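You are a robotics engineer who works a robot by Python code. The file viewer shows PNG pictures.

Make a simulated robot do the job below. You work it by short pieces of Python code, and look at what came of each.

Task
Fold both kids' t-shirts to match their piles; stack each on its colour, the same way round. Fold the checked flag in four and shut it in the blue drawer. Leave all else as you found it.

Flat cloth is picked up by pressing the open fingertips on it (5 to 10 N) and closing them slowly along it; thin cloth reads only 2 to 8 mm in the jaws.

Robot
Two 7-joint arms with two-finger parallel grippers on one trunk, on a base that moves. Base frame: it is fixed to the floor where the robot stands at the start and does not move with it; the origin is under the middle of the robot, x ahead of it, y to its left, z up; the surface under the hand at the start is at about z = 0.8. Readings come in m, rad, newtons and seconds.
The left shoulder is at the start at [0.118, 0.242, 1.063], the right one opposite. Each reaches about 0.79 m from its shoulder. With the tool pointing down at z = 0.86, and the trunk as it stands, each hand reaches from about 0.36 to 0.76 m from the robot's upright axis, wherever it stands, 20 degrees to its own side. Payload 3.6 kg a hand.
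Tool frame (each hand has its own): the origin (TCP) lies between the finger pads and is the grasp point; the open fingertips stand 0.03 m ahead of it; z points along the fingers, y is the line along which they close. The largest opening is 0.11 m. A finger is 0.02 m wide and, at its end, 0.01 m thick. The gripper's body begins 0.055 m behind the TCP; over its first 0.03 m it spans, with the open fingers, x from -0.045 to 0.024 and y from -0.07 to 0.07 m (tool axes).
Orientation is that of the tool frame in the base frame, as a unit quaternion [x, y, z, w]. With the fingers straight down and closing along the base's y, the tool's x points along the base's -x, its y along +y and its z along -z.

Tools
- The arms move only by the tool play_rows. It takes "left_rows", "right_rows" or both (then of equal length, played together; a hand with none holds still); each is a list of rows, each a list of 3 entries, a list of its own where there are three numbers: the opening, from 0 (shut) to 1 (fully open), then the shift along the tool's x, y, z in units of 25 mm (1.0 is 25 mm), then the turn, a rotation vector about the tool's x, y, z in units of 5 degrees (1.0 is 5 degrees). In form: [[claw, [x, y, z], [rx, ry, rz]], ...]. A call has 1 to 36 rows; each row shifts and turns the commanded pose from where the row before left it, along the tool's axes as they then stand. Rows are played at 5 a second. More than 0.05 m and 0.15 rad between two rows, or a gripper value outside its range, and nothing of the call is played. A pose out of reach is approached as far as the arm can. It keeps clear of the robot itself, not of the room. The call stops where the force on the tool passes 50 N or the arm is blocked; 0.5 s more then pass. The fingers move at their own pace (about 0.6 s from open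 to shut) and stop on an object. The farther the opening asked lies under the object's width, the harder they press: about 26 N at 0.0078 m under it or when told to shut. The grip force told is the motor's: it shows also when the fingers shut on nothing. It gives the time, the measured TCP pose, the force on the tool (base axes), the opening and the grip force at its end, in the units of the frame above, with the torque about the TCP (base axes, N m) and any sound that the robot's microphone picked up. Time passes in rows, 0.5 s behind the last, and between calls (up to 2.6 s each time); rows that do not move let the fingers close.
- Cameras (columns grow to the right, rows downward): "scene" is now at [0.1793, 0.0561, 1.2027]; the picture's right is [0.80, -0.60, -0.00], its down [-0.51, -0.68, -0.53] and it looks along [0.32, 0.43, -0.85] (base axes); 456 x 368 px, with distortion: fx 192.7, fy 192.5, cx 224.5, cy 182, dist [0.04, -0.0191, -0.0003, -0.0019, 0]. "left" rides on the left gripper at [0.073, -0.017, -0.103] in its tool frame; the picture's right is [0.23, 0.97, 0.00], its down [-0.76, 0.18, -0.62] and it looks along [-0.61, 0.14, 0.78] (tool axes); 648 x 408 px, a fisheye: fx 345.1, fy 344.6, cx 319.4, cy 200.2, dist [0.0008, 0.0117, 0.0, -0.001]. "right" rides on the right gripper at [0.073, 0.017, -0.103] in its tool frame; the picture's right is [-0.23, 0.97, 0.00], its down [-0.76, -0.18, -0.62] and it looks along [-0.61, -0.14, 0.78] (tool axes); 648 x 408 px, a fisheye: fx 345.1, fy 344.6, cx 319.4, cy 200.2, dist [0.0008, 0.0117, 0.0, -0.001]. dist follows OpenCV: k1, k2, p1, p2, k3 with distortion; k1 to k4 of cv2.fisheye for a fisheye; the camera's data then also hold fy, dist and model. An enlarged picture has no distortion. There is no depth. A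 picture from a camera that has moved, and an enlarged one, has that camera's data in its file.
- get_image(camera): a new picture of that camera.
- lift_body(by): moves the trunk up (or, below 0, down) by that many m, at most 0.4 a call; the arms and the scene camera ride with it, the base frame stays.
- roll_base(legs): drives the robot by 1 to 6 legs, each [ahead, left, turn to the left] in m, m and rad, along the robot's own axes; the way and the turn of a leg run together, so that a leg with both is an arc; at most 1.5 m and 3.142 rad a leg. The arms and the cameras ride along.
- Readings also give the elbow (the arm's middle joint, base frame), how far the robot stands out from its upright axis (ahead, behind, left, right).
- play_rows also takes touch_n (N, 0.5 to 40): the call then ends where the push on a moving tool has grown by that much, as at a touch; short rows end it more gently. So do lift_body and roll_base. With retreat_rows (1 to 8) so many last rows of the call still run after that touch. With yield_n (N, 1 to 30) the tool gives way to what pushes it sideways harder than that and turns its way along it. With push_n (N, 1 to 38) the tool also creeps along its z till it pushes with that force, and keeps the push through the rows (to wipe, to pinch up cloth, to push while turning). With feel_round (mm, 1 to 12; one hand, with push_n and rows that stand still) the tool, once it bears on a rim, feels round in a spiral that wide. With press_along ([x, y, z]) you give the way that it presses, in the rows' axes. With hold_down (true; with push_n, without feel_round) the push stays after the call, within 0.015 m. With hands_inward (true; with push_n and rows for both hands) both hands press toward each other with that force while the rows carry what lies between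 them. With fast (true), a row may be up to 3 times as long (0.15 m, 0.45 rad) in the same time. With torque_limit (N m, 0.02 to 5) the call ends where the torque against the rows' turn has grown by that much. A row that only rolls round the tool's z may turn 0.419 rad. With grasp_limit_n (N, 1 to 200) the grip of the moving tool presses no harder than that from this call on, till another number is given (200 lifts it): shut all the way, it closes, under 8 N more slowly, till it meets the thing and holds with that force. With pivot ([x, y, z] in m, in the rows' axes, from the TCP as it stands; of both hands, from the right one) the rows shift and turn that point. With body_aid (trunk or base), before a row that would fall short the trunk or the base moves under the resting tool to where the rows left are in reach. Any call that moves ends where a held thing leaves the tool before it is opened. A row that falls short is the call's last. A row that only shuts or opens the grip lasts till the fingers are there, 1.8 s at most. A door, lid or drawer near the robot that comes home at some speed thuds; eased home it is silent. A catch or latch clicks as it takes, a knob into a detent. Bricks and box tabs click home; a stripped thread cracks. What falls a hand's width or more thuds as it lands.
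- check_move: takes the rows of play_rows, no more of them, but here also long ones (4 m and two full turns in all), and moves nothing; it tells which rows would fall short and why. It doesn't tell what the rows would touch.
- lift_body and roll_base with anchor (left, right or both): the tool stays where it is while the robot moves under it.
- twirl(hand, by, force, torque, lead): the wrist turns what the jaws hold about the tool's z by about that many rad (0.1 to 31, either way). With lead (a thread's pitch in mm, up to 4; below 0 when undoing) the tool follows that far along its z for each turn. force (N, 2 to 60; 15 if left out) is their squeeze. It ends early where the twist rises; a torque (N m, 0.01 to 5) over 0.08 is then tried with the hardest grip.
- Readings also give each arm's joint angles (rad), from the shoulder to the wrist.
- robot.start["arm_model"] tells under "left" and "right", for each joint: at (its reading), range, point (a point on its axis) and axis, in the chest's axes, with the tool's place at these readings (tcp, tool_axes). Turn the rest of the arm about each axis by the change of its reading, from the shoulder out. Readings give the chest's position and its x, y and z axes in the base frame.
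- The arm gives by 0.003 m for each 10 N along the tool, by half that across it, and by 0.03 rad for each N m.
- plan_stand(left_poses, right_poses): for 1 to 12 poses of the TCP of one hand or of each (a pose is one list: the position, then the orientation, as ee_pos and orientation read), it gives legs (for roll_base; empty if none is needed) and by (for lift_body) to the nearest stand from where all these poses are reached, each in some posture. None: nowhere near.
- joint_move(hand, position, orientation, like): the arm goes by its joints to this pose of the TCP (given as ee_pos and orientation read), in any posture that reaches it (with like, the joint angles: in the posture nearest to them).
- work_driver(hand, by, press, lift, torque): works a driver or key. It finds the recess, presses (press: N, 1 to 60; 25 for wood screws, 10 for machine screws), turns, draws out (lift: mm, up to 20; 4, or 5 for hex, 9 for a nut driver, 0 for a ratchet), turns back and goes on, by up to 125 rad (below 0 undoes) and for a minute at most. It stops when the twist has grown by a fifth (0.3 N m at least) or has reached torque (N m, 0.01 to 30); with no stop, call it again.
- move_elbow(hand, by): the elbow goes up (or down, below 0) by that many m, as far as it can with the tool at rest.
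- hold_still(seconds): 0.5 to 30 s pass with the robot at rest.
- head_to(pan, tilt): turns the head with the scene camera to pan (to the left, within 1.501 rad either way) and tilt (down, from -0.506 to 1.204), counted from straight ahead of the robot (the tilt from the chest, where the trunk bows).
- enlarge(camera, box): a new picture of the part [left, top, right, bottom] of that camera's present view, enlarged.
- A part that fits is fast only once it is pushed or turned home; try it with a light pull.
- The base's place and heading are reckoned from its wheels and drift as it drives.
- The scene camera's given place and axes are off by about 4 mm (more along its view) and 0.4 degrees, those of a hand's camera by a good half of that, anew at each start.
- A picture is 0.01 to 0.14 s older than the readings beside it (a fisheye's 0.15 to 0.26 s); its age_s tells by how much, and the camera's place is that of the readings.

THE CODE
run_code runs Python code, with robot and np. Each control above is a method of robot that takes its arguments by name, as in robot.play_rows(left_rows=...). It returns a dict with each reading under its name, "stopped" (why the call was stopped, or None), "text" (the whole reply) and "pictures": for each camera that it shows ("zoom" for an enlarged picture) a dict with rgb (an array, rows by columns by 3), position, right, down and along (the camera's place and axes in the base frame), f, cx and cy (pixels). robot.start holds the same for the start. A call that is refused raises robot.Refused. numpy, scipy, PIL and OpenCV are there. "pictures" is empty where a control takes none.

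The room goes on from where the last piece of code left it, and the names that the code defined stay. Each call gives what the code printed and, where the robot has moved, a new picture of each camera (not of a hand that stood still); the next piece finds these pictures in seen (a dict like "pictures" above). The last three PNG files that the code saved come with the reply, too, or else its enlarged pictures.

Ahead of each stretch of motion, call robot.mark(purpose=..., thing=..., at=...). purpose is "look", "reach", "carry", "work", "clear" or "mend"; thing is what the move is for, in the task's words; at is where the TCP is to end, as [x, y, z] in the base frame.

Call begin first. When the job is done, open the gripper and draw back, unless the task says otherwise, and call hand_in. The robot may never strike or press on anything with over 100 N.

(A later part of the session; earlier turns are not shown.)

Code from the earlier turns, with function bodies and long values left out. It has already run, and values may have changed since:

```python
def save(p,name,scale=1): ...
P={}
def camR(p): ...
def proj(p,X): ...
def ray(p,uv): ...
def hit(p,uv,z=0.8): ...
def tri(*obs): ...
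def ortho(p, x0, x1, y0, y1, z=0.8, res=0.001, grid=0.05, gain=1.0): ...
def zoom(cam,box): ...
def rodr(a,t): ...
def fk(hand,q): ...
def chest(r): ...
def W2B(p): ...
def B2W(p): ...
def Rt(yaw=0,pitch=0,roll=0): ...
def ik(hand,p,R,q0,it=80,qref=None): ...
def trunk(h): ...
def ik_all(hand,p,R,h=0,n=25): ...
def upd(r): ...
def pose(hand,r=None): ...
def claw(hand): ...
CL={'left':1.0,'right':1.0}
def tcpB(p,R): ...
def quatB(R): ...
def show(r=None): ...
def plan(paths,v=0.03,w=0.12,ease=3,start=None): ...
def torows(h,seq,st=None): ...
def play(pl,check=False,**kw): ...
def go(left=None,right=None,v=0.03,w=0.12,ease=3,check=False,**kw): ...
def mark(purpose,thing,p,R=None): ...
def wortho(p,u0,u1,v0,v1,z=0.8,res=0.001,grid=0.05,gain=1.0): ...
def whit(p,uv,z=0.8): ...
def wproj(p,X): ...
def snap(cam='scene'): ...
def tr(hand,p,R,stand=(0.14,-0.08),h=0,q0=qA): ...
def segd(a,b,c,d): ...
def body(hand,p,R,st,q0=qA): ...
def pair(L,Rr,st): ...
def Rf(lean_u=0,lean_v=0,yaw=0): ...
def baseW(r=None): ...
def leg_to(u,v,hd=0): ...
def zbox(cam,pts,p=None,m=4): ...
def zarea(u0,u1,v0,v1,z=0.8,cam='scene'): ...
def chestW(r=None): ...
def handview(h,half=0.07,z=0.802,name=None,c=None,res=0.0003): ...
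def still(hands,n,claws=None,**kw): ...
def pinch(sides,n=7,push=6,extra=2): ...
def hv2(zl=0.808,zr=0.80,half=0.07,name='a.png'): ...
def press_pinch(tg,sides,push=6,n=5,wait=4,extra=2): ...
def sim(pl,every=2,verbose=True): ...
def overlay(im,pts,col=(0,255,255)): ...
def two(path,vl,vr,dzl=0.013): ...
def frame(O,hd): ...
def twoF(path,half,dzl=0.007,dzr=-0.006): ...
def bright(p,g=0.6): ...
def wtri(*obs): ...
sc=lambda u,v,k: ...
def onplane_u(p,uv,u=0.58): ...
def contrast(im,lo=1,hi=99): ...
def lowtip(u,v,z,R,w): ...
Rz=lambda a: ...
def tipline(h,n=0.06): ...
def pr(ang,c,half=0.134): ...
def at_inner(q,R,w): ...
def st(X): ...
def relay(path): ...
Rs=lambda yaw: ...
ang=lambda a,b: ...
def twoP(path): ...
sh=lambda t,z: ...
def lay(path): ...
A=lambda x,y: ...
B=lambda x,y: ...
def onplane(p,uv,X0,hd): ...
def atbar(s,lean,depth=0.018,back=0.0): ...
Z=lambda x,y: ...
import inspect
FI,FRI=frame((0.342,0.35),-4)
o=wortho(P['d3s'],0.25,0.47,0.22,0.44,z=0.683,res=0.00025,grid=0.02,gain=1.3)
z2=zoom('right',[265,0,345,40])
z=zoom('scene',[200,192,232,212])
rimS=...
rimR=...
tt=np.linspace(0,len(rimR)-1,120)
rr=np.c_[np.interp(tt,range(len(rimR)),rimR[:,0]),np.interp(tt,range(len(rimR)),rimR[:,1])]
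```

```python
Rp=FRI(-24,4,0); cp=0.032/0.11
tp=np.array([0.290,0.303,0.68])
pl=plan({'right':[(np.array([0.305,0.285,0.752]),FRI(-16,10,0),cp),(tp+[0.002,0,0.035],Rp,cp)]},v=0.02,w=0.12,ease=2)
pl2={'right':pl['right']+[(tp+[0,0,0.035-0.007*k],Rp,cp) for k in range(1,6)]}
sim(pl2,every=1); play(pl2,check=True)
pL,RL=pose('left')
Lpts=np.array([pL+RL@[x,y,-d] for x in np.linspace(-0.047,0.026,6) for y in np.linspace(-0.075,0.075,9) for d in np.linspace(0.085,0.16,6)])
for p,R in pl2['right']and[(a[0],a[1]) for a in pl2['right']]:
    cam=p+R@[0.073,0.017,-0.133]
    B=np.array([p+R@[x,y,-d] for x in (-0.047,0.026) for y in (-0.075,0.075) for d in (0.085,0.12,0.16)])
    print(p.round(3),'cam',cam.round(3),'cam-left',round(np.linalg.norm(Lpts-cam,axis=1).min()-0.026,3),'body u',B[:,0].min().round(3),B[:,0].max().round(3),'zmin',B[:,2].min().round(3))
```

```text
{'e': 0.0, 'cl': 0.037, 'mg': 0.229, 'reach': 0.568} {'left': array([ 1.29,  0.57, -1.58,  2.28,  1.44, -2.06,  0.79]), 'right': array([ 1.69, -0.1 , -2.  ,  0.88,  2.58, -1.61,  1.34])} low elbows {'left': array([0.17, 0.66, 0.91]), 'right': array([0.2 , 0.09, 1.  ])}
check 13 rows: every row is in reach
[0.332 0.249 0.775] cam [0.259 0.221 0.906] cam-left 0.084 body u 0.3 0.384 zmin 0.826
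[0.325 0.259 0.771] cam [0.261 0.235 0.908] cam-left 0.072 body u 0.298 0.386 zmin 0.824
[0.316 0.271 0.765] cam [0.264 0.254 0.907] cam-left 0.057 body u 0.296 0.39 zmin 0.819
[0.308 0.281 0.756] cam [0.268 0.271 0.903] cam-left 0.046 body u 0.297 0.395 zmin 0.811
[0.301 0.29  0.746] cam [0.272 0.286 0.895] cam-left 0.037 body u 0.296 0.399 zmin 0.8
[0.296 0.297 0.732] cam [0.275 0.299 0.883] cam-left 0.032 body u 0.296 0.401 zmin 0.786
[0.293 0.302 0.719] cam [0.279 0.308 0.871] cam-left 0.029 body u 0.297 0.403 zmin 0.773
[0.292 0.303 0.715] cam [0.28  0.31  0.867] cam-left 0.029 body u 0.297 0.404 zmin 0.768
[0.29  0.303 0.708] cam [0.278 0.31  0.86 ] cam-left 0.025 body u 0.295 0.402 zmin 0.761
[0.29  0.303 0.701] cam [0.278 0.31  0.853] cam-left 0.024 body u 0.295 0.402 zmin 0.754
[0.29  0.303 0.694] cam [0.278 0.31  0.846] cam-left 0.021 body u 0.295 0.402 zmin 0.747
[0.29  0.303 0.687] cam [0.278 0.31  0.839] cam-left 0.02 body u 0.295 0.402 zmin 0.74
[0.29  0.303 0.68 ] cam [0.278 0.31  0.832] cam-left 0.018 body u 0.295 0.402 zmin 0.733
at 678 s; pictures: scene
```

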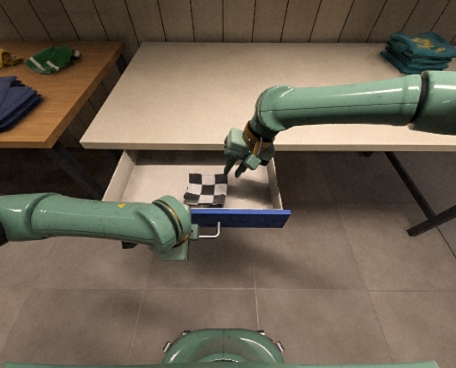

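```python
mark('work','checked flag (pat the closed corner flat)',tp,Rp)
r=play(pl)
if not r['stopped']:
    p0,R0=pose('right')
    dn=[(tp+[0,0,0.035-0.004*k],Rp,cp) for k in range(1,12)]
    rows=torows('right',dn)
    up=Rp.T@np.array([0,0,1.0])
    z0=[cp,[0,0,0],[0,0,0]]
    rows+= [z0,z0]+[[cp,list(map(float,up*d/0.025)),[0,0,0]] for d in (0.004,0.01,0.016,0.016,0.008)]
    r=upd(robot.play_rows(right_rows=rows,touch_n=6,retreat_rows=7)); CL['right']=cp
    print(r['text'][:600])
show()
z=zoom('scene',[165,150,245,220]); save(bright(z['rgb'],1.6),'z1.png',2); P['d4s']=z
P['d4r']=snap('right'); save(bright(P['d4r']['rgb'],1.6),'r.png',1.5)
```

```text
clock: 683.9
left_ee_pos: [0.1219, 0.3951, 0.7319]
left_orientation: [0.665, 0.735, 0.098, 0.087]
left_wrist_force: [2.4, 0.5, 0.3]
left_torque: [0.01, -0.01, 0.02]
left_gripper_width: 0.0144
left_finger_force: 0.7
left_joint angles: [1.293, 0.569, -1.58, 2.285, 1.442, -2.059, 0.792]
left_elbow: [0.053, 0.678, 0.9108]
right_ee_pos: [0.2478, 0.3461, 0.7705]
right_orientation: [-0.057, 0.976, 0.024, -0.21]
right_wrist_force: [0.9, 0.9, 0.5]
right_torque: [-0.12, 0.13, 0.05]
right_gripper_width: 0.0306
right_finger_force: 0.1
right_joint angles: [1.756, -0.024, -1.836, 1.026, 2.566, -1.759, 1.513
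t 683.9 stopped None base [-0.2582, 0.2553, 0.109] chest [-0.1587, 0.2686, 1.0644]
  left tip [0.194 0.369 0.703] z [ 0.26 -0.02 -0.97] x [0.07 1.   0.  ] w 0.0144 gf 0.7 F [2.4, 0.5, 0.3] q [ 1.29  0.57 -1.58  2.28  1.44 -2.06  0.79] el [0.17 0.66 0.91]
  right tip [0.29  0.303 0.743] z [-0.4   0.09 -0.91] x [-0.91  0.03  0.41] w 0.0306 gf 0.1 F [0.9, 0.9, 0.5] q [ 1.76 -0.02 -1.84  1.03  2.57 -1.76  1.51] el [0.2  0.07 1.02]
  >> ["right joints allow a turn about the tool's z of: [1.571, -5.061]", 'a touch in row 9; it went on from row 12']
at 684 s; pictures: scene, right, z1.png, r.png
```

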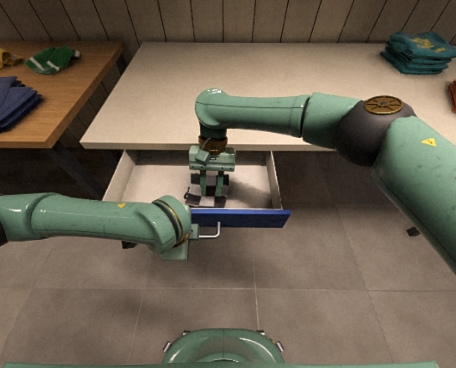

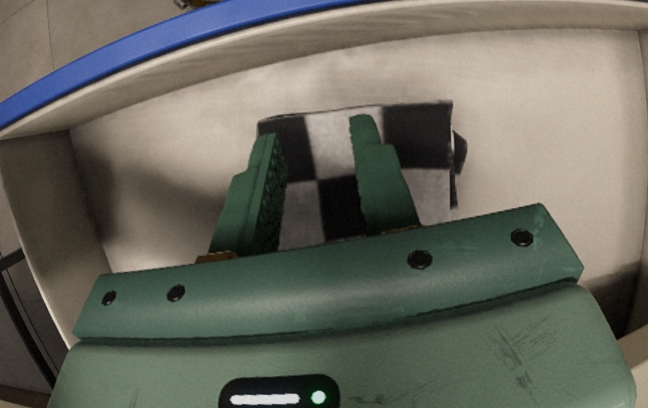

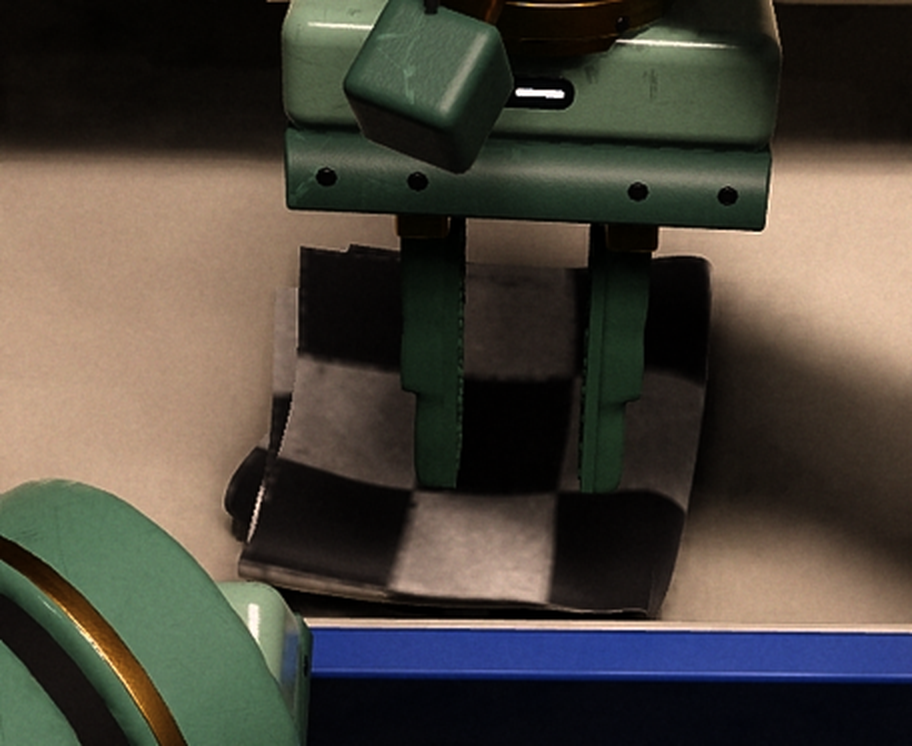

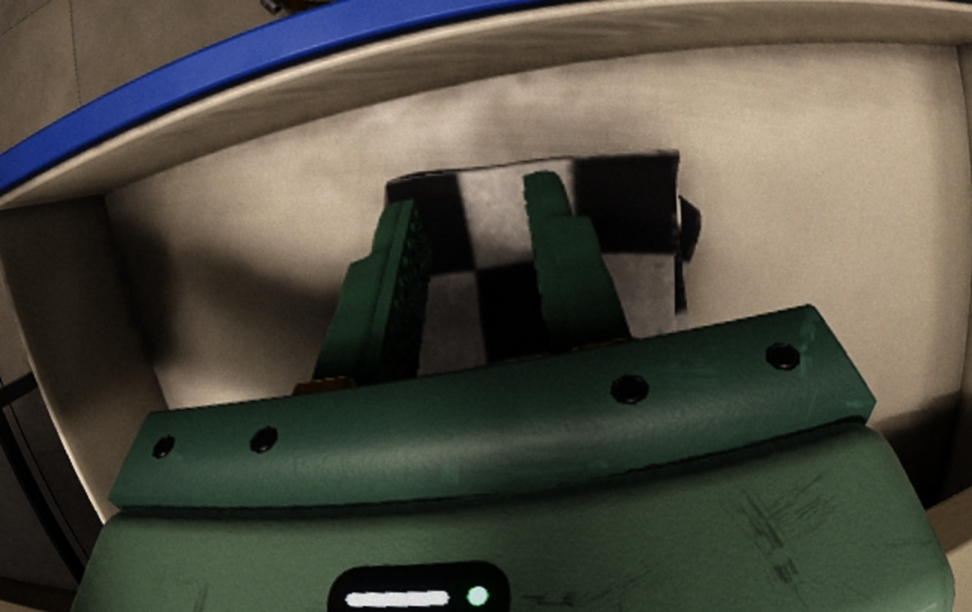

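```python
z2=zoom('right',[250,70,490,230]); save(bright(z2['rgb'],2.4),'z2.png',1.6); P['d4r2']=z2
z=zoom('scene',[176,180,236,215]); save(bright(z['rgb'],2.6),'z1.png',2.4); P['d4s2']=z
z3=zoom('right',[410,90,490,220]); save(bright(z3['rgb'],3),'z3.png',1.4); P['d4r3']=z3
```

```text
at 684 s; pictures: z2.png, z1.png, z3.png
```

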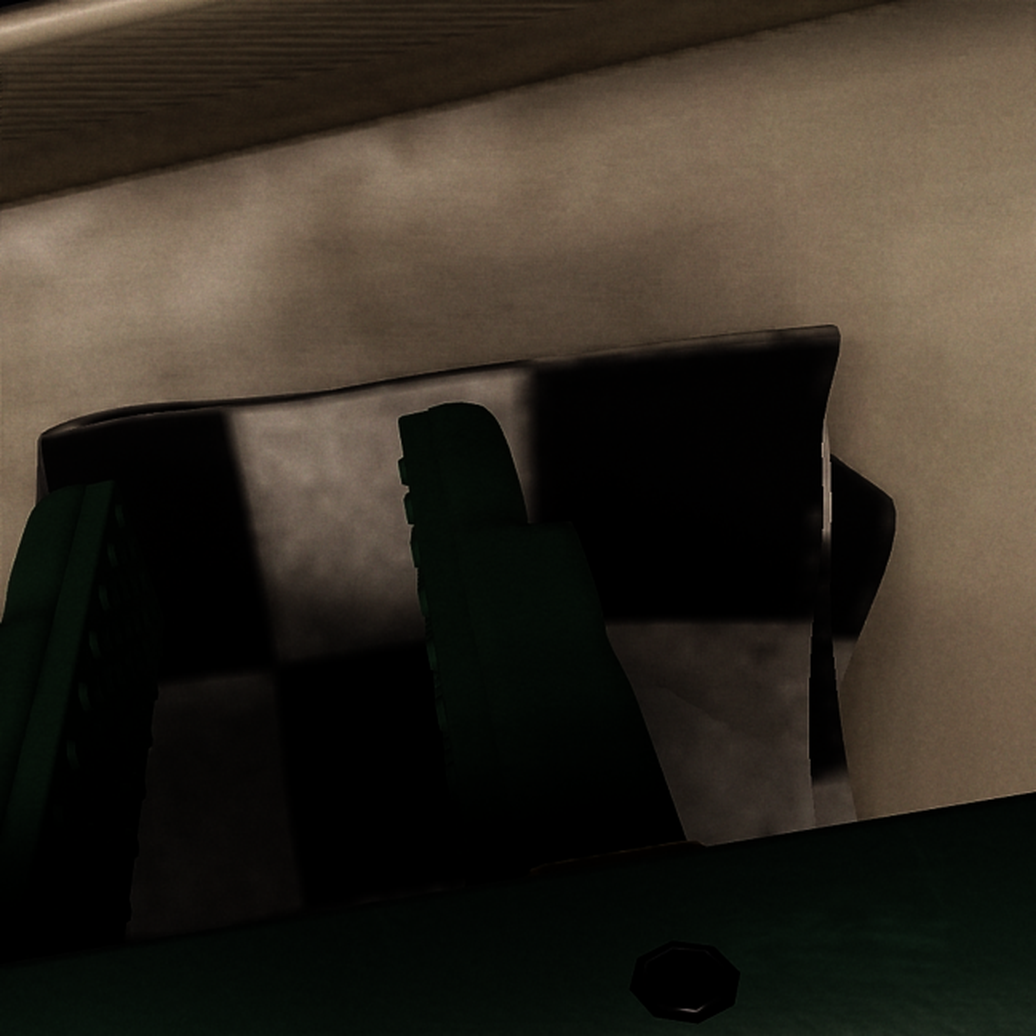

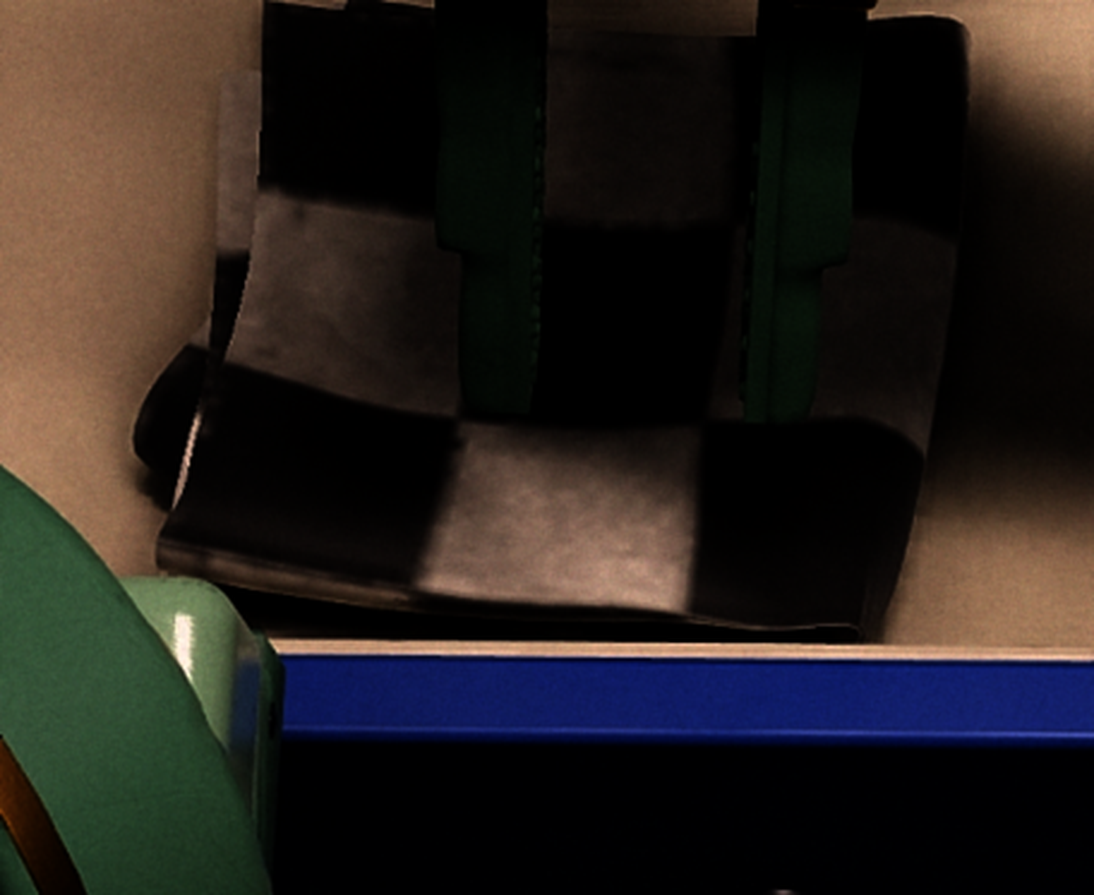

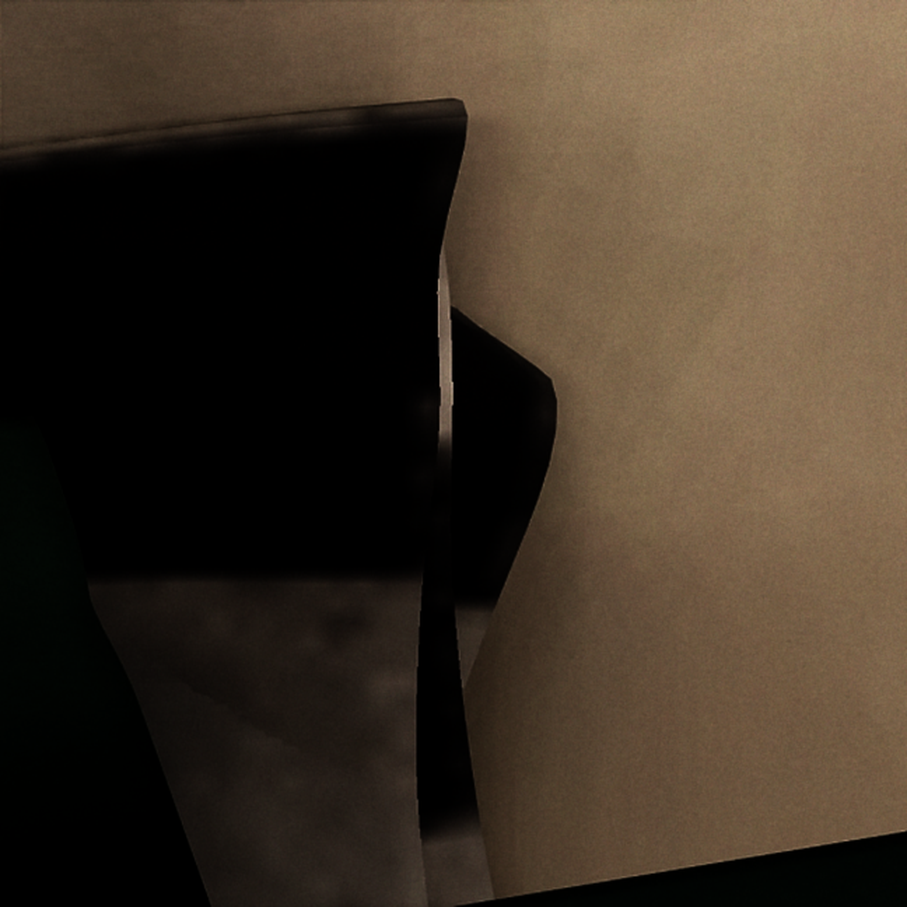

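```python
for n,a,b in [('near-left',(158,540),(838,336)),('edge 1/3',(416,588),(533,368)),('edge 2/3',(686,612),(226,412)),('near-right',(860,626),(42,438)),('left mid',(224,362),(812,620)),('x4',(700,426),(274,668)),('bump tip',(134,440),(894,510)),('bump/white',(192,345),(858,637)),('3rd layer',(217,253),(846,772))]:
    print(n,wtri((P['d4s2'],np.array(a)/2.4),(P['d4r2'],np.array(b)/1.6)))
```

```text
near-left (array([0.288, 0.382, 0.705]), [array([3.7, 1.4]), array([7.4, 0.1])])
edge 1/3 (array([0.281, 0.342, 0.699]), [array([2.2, 0.1]), array([ 3.7, -0.8])])
edge 2/3 (array([0.275, 0.298, 0.698]), [array([ 2.5, -0.6]), array([ 3.7, -1.9])])
near-right (array([0.271, 0.271, 0.697]), [array([ 1.3, -0.6]), array([ 1.8, -1.3])])
left mid (array([0.329, 0.375, 0.694]), [array([3.4, 1.4]), array([6.4, 0.6])])
x4 (array([0.313, 0.295, 0.692]), [array([ 3.4, -1.2]), array([ 5., -3.])])
bump tip (array([0.316, 0.391, 0.691]), [array([2.5, 1.2]), array([4.9, 0.6])])
bump/white (array([0.333, 0.382, 0.693]), [array([2.5, 1.2]), array([4.8, 0.8])])
3rd layer (array([0.357, 0.379, 0.685]), [array([3.5, 1.8]), array([6.7, 1.4])])
at 684 s; pictures: none, as the robot has not moved
```

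```python
Rp2=FRI(-18,0,0); tp2=np.array([0.313,0.351,0.68])
pl=plan({'right':[(tp2+[0,0,0.04],Rp2,cp)]},v=0.018,w=0.12,ease=2)
pl2={'right':pl['right']+[(tp2+[0,0,0.04-0.008*k],Rp2,cp) for k in range(1,6)]}
w_=sim(pl2,every=1); c=play(pl2,check=True)
mn=1
for p,R,_ in pl2['right']:
    cam=p+R@[0.073,0.017,-0.133]
    B=np.array([p+R@[x,y,-d] for x in (-0.047,0.026) for y in (-0.075,0.075) for d in (0.085,0.12,0.16)])
    d=np.linalg.norm(Lpts-cam,axis=1).min()-0.026; mn=min(mn,d)
    print(p.round(3),'cam-left',round(d,3),'body u',B[:,0].min().round(3),B[:,0].max().round(3))
if mn>0.012 and w_['cl']>0.01 and 'every row' in c['text']:
    mark('work','checked flag (pat the near edge flat)',tp2,Rp2)
    r=play(pl)
    if not r['stopped']:
        rows=torows('right',[(tp2+[0,0,0.04-0.004*k],Rp2,cp) for k in range(1,13)])
        up=Rp2.T@np.array([0,0,1.0])
        rows+= [z0,z0]+[[cp,list(map(float,up*d/0.025)),[0,0,0]] for d in (0.004,0.01,0.016,0.016,0.008)]
        r=upd(robot.play_rows(right_rows=rows,touch_n=6,retreat_rows=7))
    show()
    z=zoom('scene',[165,150,245,220]); save(bright(z['rgb'],2),'z1.png',2); P['d5s']=z
    P['d5r']=snap('right'); save(bright(P['d5r']['rgb'],1.8),'r.png',1.5)
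```

```text
{'e': 0.07, 'cl': 0.061, 'mg': 0.034, 'reach': 0.602} {'left': array([ 1.29,  0.57, -1.58,  2.28,  1.44, -2.06,  0.79]), 'right': array([ 1.52, -0.26, -1.8 ,  0.35,  2.83, -2.13,  1.48])} low elbows {'left': array([0.17, 0.66, 0.91]), 'right': array([0.17, 0.14, 0.96])}
check 11 rows: right hand would fall short: row 4, 5, 6, 7, 8, 9, 10, 11 (row 4: the arm is stretched; short by 0.016 m and 0.087 rad; the last pose is in reach with the trunk moved by -0.1 m; with body_aid the robot looks for a place from which the rows are in reach)
[0.291 0.306 0.742] cam-left 0.038 body u 0.298 0.407
[0.296 0.315 0.737] cam-left 0.05 body u 0.306 0.419
[0.301 0.327 0.732] cam-left 0.064 body u 0.317 0.435
[0.307 0.339 0.726] cam-left 0.078 body u 0.328 0.45
[0.312 0.348 0.721] cam-left 0.089 body u 0.335 0.461
[0.313 0.351 0.72 ] cam-left 0.092 body u 0.338 0.464
[0.313 0.351 0.712] cam-left 0.09 body u 0.338 0.464
[0.313 0.351 0.704] cam-left 0.088 body u 0.338 0.464
[0.313 0.351 0.696] cam-left 0.086 body u 0.338 0.464
[0.313 0.351 0.688] cam-left 0.084 body u 0.338 0.464
[0.313 0.351 0.68 ] cam-left 0.082 body u 0.338 0.464
at 684 s; pictures: scene
```

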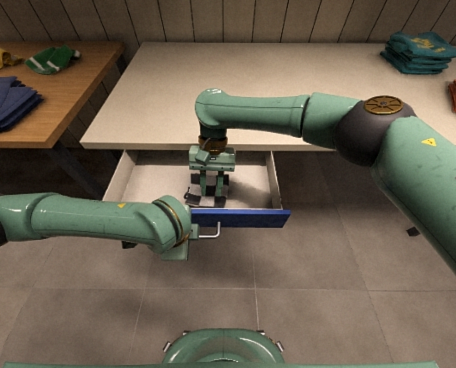

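```python
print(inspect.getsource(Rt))
import types
mine='z pl o N pL RL r l z2 z3 k seq a b n tt rr res e loc tp cp Rp Lpts B cam p R p0 R0 dn rows up z0 w_ c mn d f pl2 rimS rimR pth pth2'.split()
import dis
def gl(co):
    s={i.argval for i in dis.get_instructions(co) if i.opname=='LOAD_GLOBAL'}
    for x in co.co_consts:
        if isinstance(x,types.CodeType): s|=gl(x)
    return s
for name,fn in list(globals().items()):
    if isinstance(fn,types.FunctionType) and fn.__globals__ is globals():
        u_=gl(fn.__code__)&set(mine)
        if u_: print(name,u_)
```

```text
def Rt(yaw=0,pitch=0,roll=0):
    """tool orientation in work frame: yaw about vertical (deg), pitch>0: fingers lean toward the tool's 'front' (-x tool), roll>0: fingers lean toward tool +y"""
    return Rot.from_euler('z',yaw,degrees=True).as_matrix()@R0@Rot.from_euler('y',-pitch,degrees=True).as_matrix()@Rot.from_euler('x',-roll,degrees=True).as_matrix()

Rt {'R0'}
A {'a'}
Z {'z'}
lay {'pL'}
at 684 s; pictures: none, as the robot has not moved
```

```python
R0=np.diag([-1.,1,-1]); print('restored ok:',np.allclose(FRI(-24,4,0),Rp))
assert np.allclose(FRI(-24,4,0),Rp)
Rp2=FRI(-18,0,0); tp2=np.array([0.313,0.351,0.68])
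pl=plan({'right':[(tp2+[0,0,0.04],Rp2,cp)]},v=0.018,w=0.12,ease=2)
pl2={'right':pl['right']+[(tp2+[0,0,0.04-0.008*k],Rp2,cp) for k in range(1,7)]}
w_=sim(pl2,every=1); c=play(pl2,check=True)
mn=1; mx=0
for p,R,_ in pl2['right']:
    cam=p+R@[0.073,0.017,-0.133]
    B=np.array([p+R@[x,y,-d] for x in (-0.047,0.026) for y in (-0.075,0.075) for d in (0.085,0.12,0.16)])
    d=np.linalg.norm(Lpts-cam,axis=1).min()-0.026; mn=min(mn,d); mx=max(mx,B[:,0].max())
    print(p.round(3),'cam-left',round(d,3),'body u',B[:,0].min().round(3),B[:,0].max().round(3))
if mn>0.012 and mx<0.42 and w_['cl']>0.01 and 'every row' in c['text']:
    mark('work','checked flag (pat the near edge flat)',tp2,Rp2)
    r=play(pl)
    if not r['stopped']:
        rows=torows('right',[(tp2+[0,0,0.04-0.004*k],Rp2,cp) for k in range(1,13)])
        up=Rp2.T@np.array([0,0,1.0])
        rows+= [z0,z0]+[[cp,list(map(float,up*d/0.025)),[0,0,0]] for d in (0.004,0.01,0.016,0.016,0.008)]
        r=upd(robot.play_rows(right_rows=rows,touch_n=6,retreat_rows=7))
    show()
    z=zoom('scene',[165,150,245,220]); save(bright(z['rgb'],2),'z1.png',2); P['d5s']=z
    P['d5r']=snap('right'); save(bright(P['d5r']['rgb'],1.8),'r.png',1.5)
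```

```text
restored ok: True
{'e': 0.0, 'cl': 0.013, 'mg': 0.02, 'reach': 0.599} {'left': array([ 1.29,  0.57, -1.58,  2.28,  1.44, -2.06,  0.79]), 'right': array([ 1.54, -0.38, -1.76,  0.42,  2.31, -1.8 ,  1.36])} low elbows {'left': array([0.17, 0.66, 0.91]), 'right': array([0.16, 0.17, 0.97])}
check 12 rows: every row is in reach
[0.291 0.306 0.742] cam-left 0.034 body u 0.296 0.403
[0.296 0.315 0.737] cam-left 0.034 body u 0.299 0.405
[0.301 0.327 0.732] cam-left 0.033 body u 0.302 0.407
[0.307 0.339 0.726] cam-left 0.032 body u 0.306 0.41
[0.312 0.348 0.721] cam-left 0.032 body u 0.308 0.412
[0.313 0.351 0.72 ] cam-left 0.031 body u 0.309 0.412
[0.313 0.351 0.712] cam-left 0.029 body u 0.309 0.412
[0.313 0.351 0.704] cam-left 0.027 body u 0.309 0.412
[0.313 0.351 0.696] cam-left 0.025 body u 0.309 0.412
[0.313 0.351 0.688] cam-left 0.023 body u 0.309 0.412
[0.313 0.351 0.68 ] cam-left 0.021 body u 0.309 0.412
[0.313 0.351 0.672] cam-left 0.019 body u 0.309 0.412
t 690.1 stopped None base [-0.2582, 0.2553, 0.109] chest [-0.1586, 0.2686, 1.0641]
  left tip [0.194 0.369 0.703] z [ 0.26 -0.02 -0.97] x [0.07 1.   0.  ] w 0.0144 gf 1.2 F [2.6, 0.5, 1.0] q [ 1.29  0.57 -1.58  2.29  1.44 -2.06  0.79] el [0.17 0.66 0.91]
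  right tip [0.313 0.35  0.74 ] z [-0.31  0.02 -0.95] x [-0.95  0.07  0.31] w 0.0306 gf 0.1 F [0.8, 1.0, 0.8] q [ 1.69 -0.25 -1.72  0.73  2.41 -1.89  1.58] el [0.19 0.14 1.01]
  >> ["right joints allow a turn about the tool's z of: [1.571, -4.712]", 'a touch in row 11; it went on from row 13']
at 690 s; pictures: scene, right, z1.png, r.png
```

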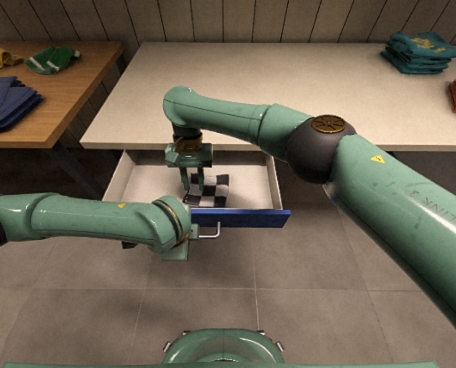

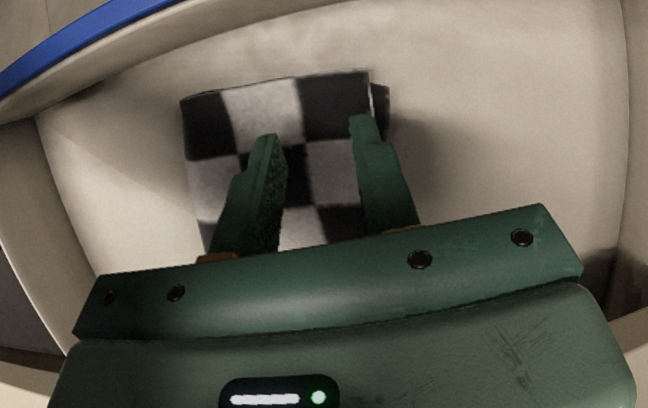

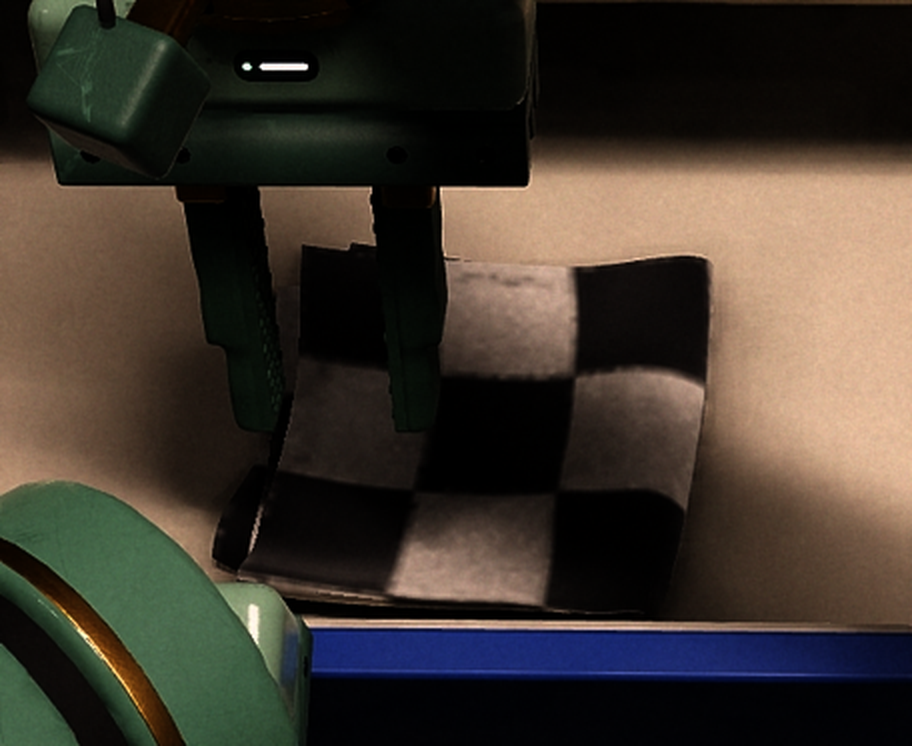

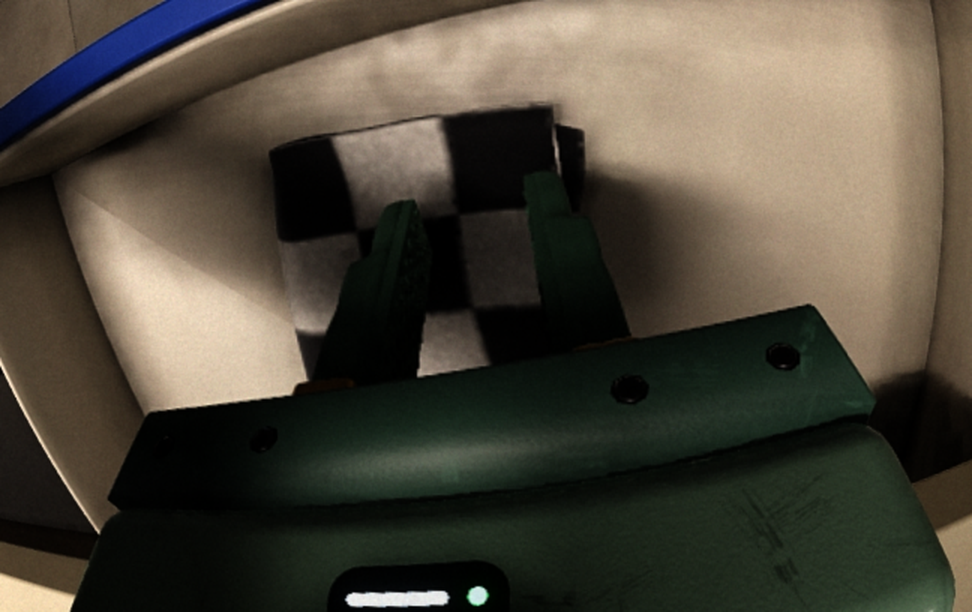

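```python
for n,a,b in [('near-left',(241,572),(552,108)),('edge 1/3',(388,594),(443,119)),('edge 2/3',(545,606),(332,138)),('x3',(415,491),(458,215)),('x4',(556,491),(357,232)),('x2',(574,377),(377,320))][:5]:
    print(n,wtri((P['d5s'],np.array(a)/2),(P['d5r'],np.array(b)/1.5)))
print(atbar(-0.225,15,0.02)[0].round(4),pose('left')[0].round(4),CL)
pL,RL=pose('left')
def LB(s,lean): 
    p,R=atbar(s,lean,0.02); return (p,R,CL['left'])
paths={'right':[(np.array([0.315,0.335,0.83]),FRI(-10,0,0),0.35),(np.array([0.305,0.22,0.90]),FRI(0,0,0),0.6),(np.array([0.285,0.09,0.94]),FRI(0,0,0),0.85),(np.array([0.272,0.02,0.95]),FRI(0,0,0),1.0),(np.array([0.27,0.0,0.95]),FRI(0,0,0),1.0)],
       'left':[(pL,RL,CL['left']),LB(-0.212,16),LB(-0.14,26),LB(-0.07,34),LB(-0.02,36)]}
pl=plan(paths,v=0.022,w=0.1,ease=3)
sim(pl,every=1); play(pl,check=True)
for (p,R,_),(p2,R2,_) in list(zip(pl['left'],pl['right']))[::2]:
    # distance of the left body's lower far edge to the table's top edge (u,z)
    E=np.array([p+R@[0,y,-d] for y in np.linspace(-0.07,0.07,15) for d in np.linspace(0.085,0.16,8)])
    du=np.maximum(0,0.436-E[:,0]); dz=np.maximum(0,np.maximum(E[:,2]-0.80,0.775-E[:,2]))
    print('L',p.round(3),'table',np.hypot(du,dz).min().round(3),'R',p2.round(3))
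```

```text
near-left (array([0.288, 0.383, 0.701]), [array([ 1.4, -0.4]), array([ 1.2, -0.7])])
edge 1/3 (array([0.281, 0.343, 0.696]), [array([ 0.3, -0.2]), array([ 0.2, -0.2])])
edge 2/3 (array([0.274, 0.3  , 0.697]), [array([-0., -0.]), array([-0.1,  0. ])])
x3 (array([0.318, 0.337, 0.689]), [array([ 0.4, -0.3]), array([ 0.3, -0.3])])
x4 (array([0.313, 0.296, 0.693]), [array([-0.1,  0.1]), array([-0.1,  0.1])])
[0.193 0.367 0.7  ] [0.194 0.369 0.703] {'left': 0.1227, 'right': 0.2909}
{'e': 0.0, 'cl': 0.041, 'mg': 0.152, 'reach': 0.581} {'left': array([ 1.34,  0.48, -1.49,  1.75,  0.94, -1.58,  0.26]), 'right': array([ 2.22,  0.96, -1.68,  1.9 ,  2.54, -2.08,  1.66])} low elbows {'left': array([0.16, 0.66, 0.91]), 'right': array([0.19, 0.14, 1.01])}
check 26 rows: every row is in reach
L [0.194 0.369 0.703] table 0.197 R [0.313 0.35  0.744]
L [0.194 0.369 0.703] table 0.197 R [0.314 0.348 0.776]
L [0.194 0.369 0.703] table 0.197 R [0.315 0.34  0.817]
L [0.194 0.369 0.702] table 0.197 R [0.314 0.324 0.846]
L [0.197 0.368 0.701] table 0.194 R [0.312 0.289 0.87 ]
L [0.202 0.367 0.7  ] table 0.19 R [0.308 0.245 0.89 ]
L [0.21  0.366 0.7  ] table 0.185 R [0.303 0.205 0.906]
L [0.228 0.365 0.7  ] table 0.172 R [0.298 0.165 0.92 ]
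L [0.256 0.363 0.701] table 0.15 R [0.291 0.124 0.932]
L [0.287 0.361 0.701] table 0.126 R [0.284 0.083 0.941]
L [0.329 0.358 0.702] table 0.093 R [0.275 0.038 0.948]
L [0.372 0.355 0.703] table 0.056 R [0.271 0.01  0.95 ]
L [0.4   0.353 0.703] table 0.032 R [0.27  0.001 0.95 ]
at 690 s; pictures: scene
```

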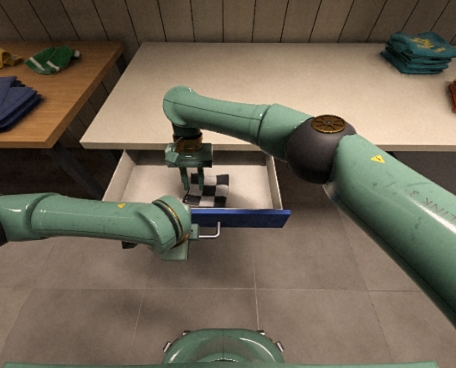

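```python
pl=plan(paths,v=0.018,w=0.1,ease=3)
mark('work','blue drawer (push shut)',*LB(0.0,36)[:2])
r=play(pl); show()
z=zoom('scene',[100,100,300,200]); save(bright(z['rgb'],1.3),'z1.png',2)
```

```text
t 697.4 stopped None base [-0.2582, 0.2553, 0.109] chest [-0.1592, 0.268, 1.0637]
  left tip [0.398 0.351 0.701] z [ 0.58 -0.05 -0.82] x [ 0.07  1.   -0.  ] w 0.0168 gf 7.1 F [-13.1, -2.8, -5.5] q [ 1.32  0.48 -1.48  1.76  0.95 -1.59  0.26] el [0.18 0.63 0.91]
  right tip [ 0.27 -0.    0.95] z [-0.  0. -1.] x [-1.    0.07  0.  ] w 0.1074 gf 0.1 F [1.0, 0.1, 0.0] q [ 2.26  0.96 -1.72  1.9   2.54 -2.05  1.63] el [ 0.07 -0.2   1.13]
  >> ["left joints allow a turn about the tool's z of: [3.84, -3.84]", "right joints allow a turn about the tool's z of: [1.745, -5.236]"]
at 697 s; pictures: scene, right, left, z1.png
```

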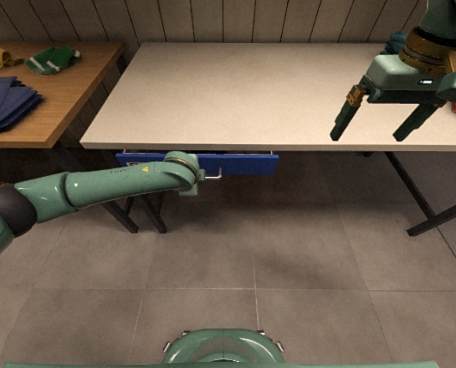

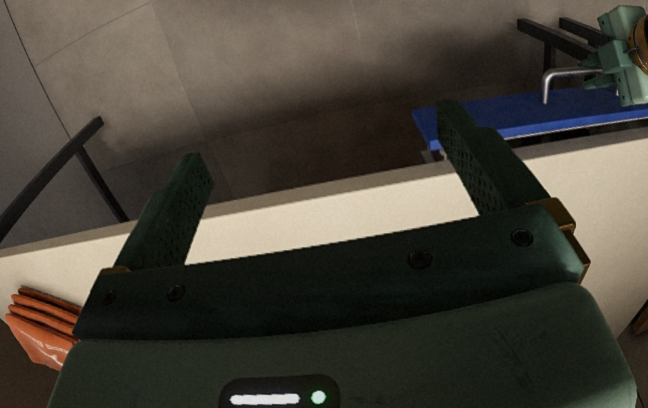

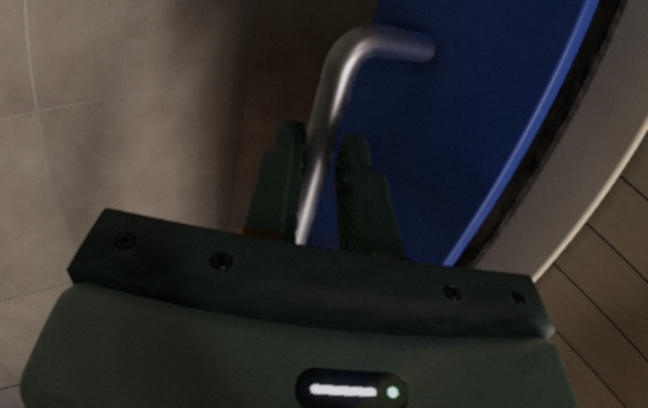

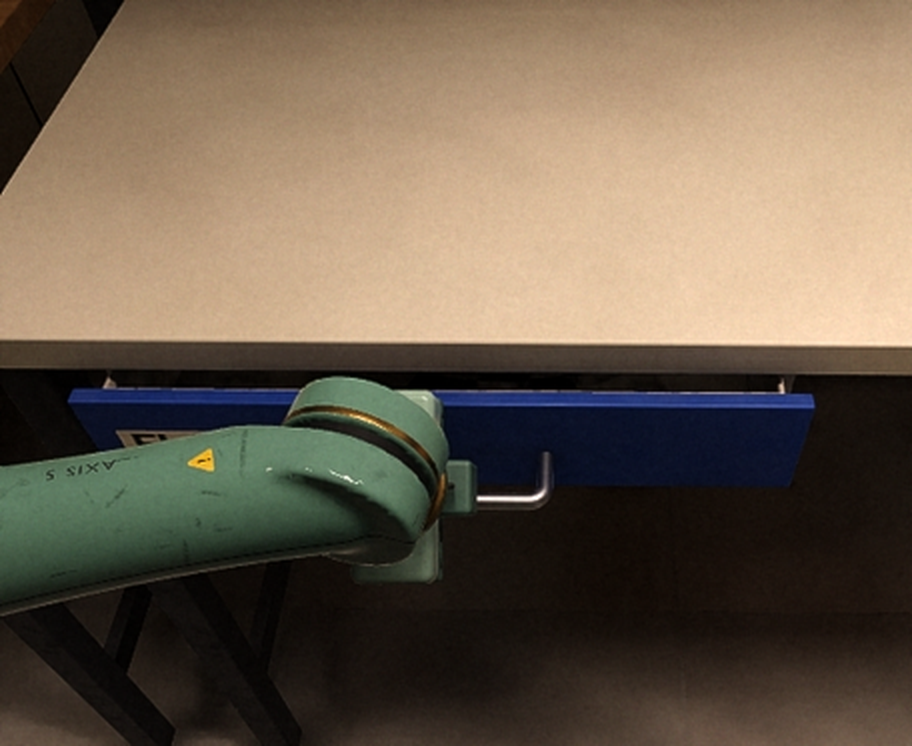

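```python
pA,RA=pose('left')
tgt,Rg,_=LB(0.012,38); tgt=tgt+np.array([0,pA[1]-LB(-0.026,36)[0][1],-0.001])
pl=plan({'left':[(tgt,Rg,CL['left'])]},v=0.003,w=0.1,ease=1)
r=play(pl,touch_n=12); show()
z=zoom('scene',[100,100,300,200]); save(bright(z['rgb'],1.5),'z1.png',2)
```

```text
t 701.0 stopped stopped in row 15 (left hand): the force on the tool changed by as much as was asked; the commanded pose now lies on the row's line, as far along as the tool got base [-0.2579, 0.2554, 0.109] chest [-0.1588, 0.2682, 1.0639]
  left tip [0.429 0.349 0.699] z [ 0.6  -0.04 -0.8 ] x [ 0.07  1.   -0.  ] w 0.0144 gf 1.9 F [-4.9, 0.7, -1.2] q [ 1.35  0.44 -1.49  1.64  0.92 -1.5   0.2 ] el [0.19 0.62 0.92]
  right tip [ 0.27  -0.     0.949] z [-0.  0. -1.] x [-1.    0.07  0.  ] w 0.1074 gf 0.1 F [0.6, 0.2, 0.2] q [ 2.26  0.96 -1.72  1.9   2.54 -2.05  1.63] el [ 0.07 -0.2   1.13]
  >> ["left joints allow a turn about the tool's z of: [3.665, -3.84]", 'heard: thud', "stopped in row 15 (left hand): the force on the tool changed by as much as was asked; the commanded pose now lies on the row's line, as far along as the tool got"]
at 701 s; pictures: scene, left, z1.png
```

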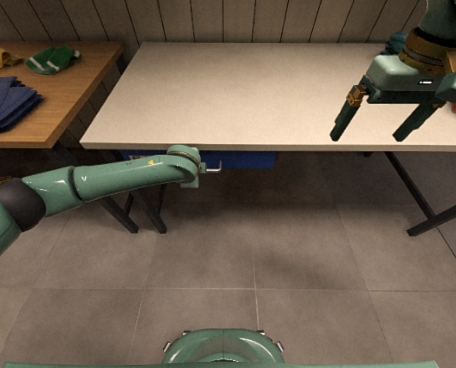

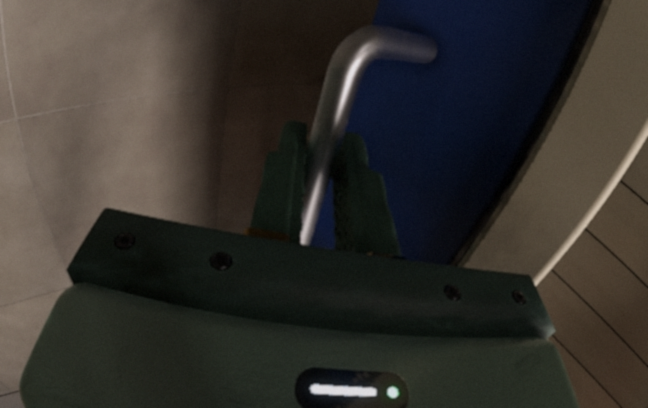

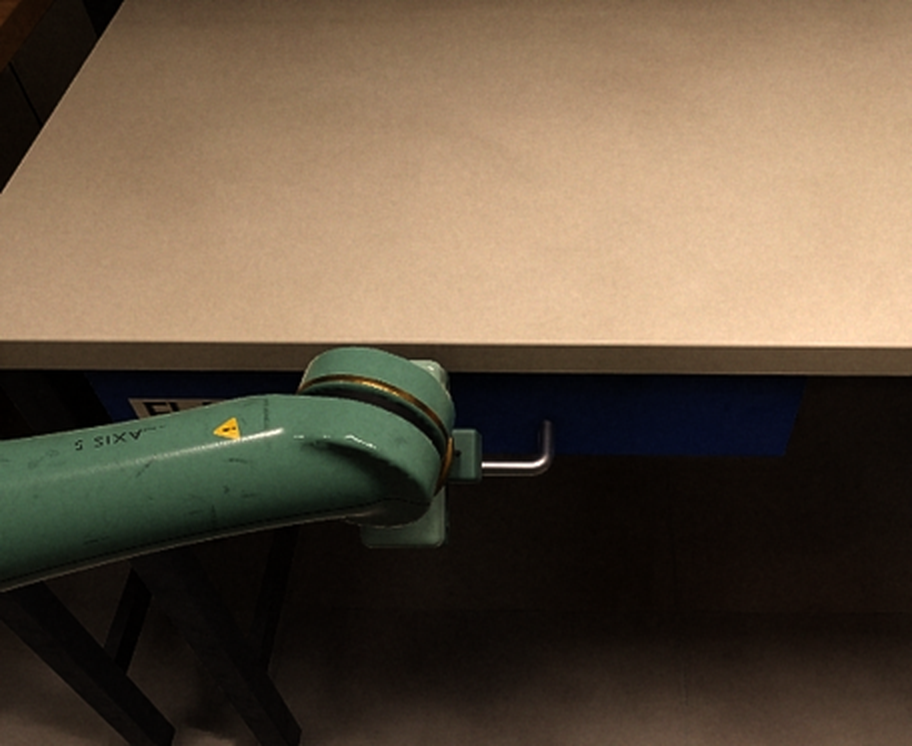

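```python
ks=list(P.keys()); print(ks[-45:])
now=snap('scene')
for k in ks:
    q=P[k]
    if isinstance(q,dict) and 'position' in q and np.linalg.norm(np.array(q['position'])-np.array(now['position']))<0.03: print(k,q['rgb'].shape,np.round(q['position'],4),round(float(q['f']),1))
print(now['position'])
print(r['text'])
```

```text
['z49', 'z50', 'z51', 'z52', 'z53', 'z54', 'z55', 'z56', 'z57', 'z58', 'z59', 'z60', 'z61', 'zl61', 'zr61', 'z62', 'z63', 'z63d', 'z64', 'z65', 'z66', 'zl66', 'zr66', 'z67', 'z68', 'now_scene', 'now_left', 'now_right', 'd1s', 'd1r', 'd2s', 'd2r', 'd3s', 'd3r', 'd3s2', 'd3r2', 'd3r3', 'd3s3', 'd4s', 'd4r', 'd4r2', 'd4s2', 'd4r3', 'd5s', 'd5r']
z66 (373, 456, 3) [-0.047  0.281  1.202] 446.7
z67 (373, 456, 3) [-0.047  0.28   1.202] 981.5
z68 (373, 456, 3) [-0.046  0.281  1.202] 376.2
now_scene (368, 456, 3) [-0.046  0.281  1.202] 192.7
d1s (373, 456, 3) [-0.046  0.28   1.202] 1306.3
d2s (373, 456, 3) [-0.047  0.28   1.203] 845.8
d3s (373, 456, 3) [-0.046  0.28   1.202] 1025.5
d3s2 (373, 456, 3) [-0.046  0.28   1.202] 1468.2
d3s3 (373, 456, 3) [-0.046  0.28   1.202] 2749.9
d4s (373, 456, 3) [-0.047  0.281  1.203] 1025.5
d4s2 (373, 456, 3) [-0.047  0.281  1.203] 1468.2
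d5s (373, 456, 3) [-0.047  0.281  1.202] 1025.5
[-0.047  0.28   1.202]
clock: 701.0
left_ee_pos: [0.3466, 0.4137, 0.7228]
left_orientation: [0.637, 0.703, 0.233, 0.213]
left_wrist_force: [-4.9, 0.7, -1.2]
left_torque: [-0.04, 0.12, 0.01]
left_gripper_width: 0.0144
left_finger_force: 1.9
left_joint angles: [1.351, 0.443, -1.494, 1.642, 0.92, -1.501, 0.199]
left_elbow: [0.081, 0.6449, 0.9192]
right_ee_pos: [0.2666, 0.0448, 0.9792]
right_orientation: [-0.047, 0.999, 0.001, -0.001]
right_wrist_force: [0.6, 0.2, 0.2]
right_torque: [-0.03, 0.12, -0.01]
right_gripper_width: 0.1074
right_finger_force: 0.1
right_joint angles: [2.255, 0.96, -1.723, 1.897, 2.538, -2.051, 1.634]
right_elbow: [0.0978, -0.188, 1.134]
left joints allow a turn about the tool's z of: [3.665, -3.84]
trunk travel left (down, up): [-0.177, 0.586]
robot x, y, heading: [-0.2579, 0.2554, 0.109]
stands out: [0.65, 0.33, 0.42, 0.55]
chest position: [-0.1588, 0.2682, 1.0639]
chest axes: [[0.955, 0.1015, -0.2788], [-0.1057, 0.9944, 0.0], [0.2772, 0.0294, 0.9603]]
head pan, tilt: [0.0, 0.948]
heard: thud
stopped in row 15 (left hand): the force on the tool changed by as much as was asked; the commanded pose now lies on the row's line, as far along as the tool got
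at 701 s; pictures: none, as the robot has not moved
```

```python
zn=zoom('scene',[180,130,290,190]); 
ims=[wortho(q,0.36,0.52,0.05,0.45,z=0.719,res=0.0004,grid=0.02,gain=2.2) for q in (P['z66'],P['z67'],zn)]
save(np.vstack(ims),'cmp.png',1)
```

```text
at 701 s; pictures: cmp.png
```

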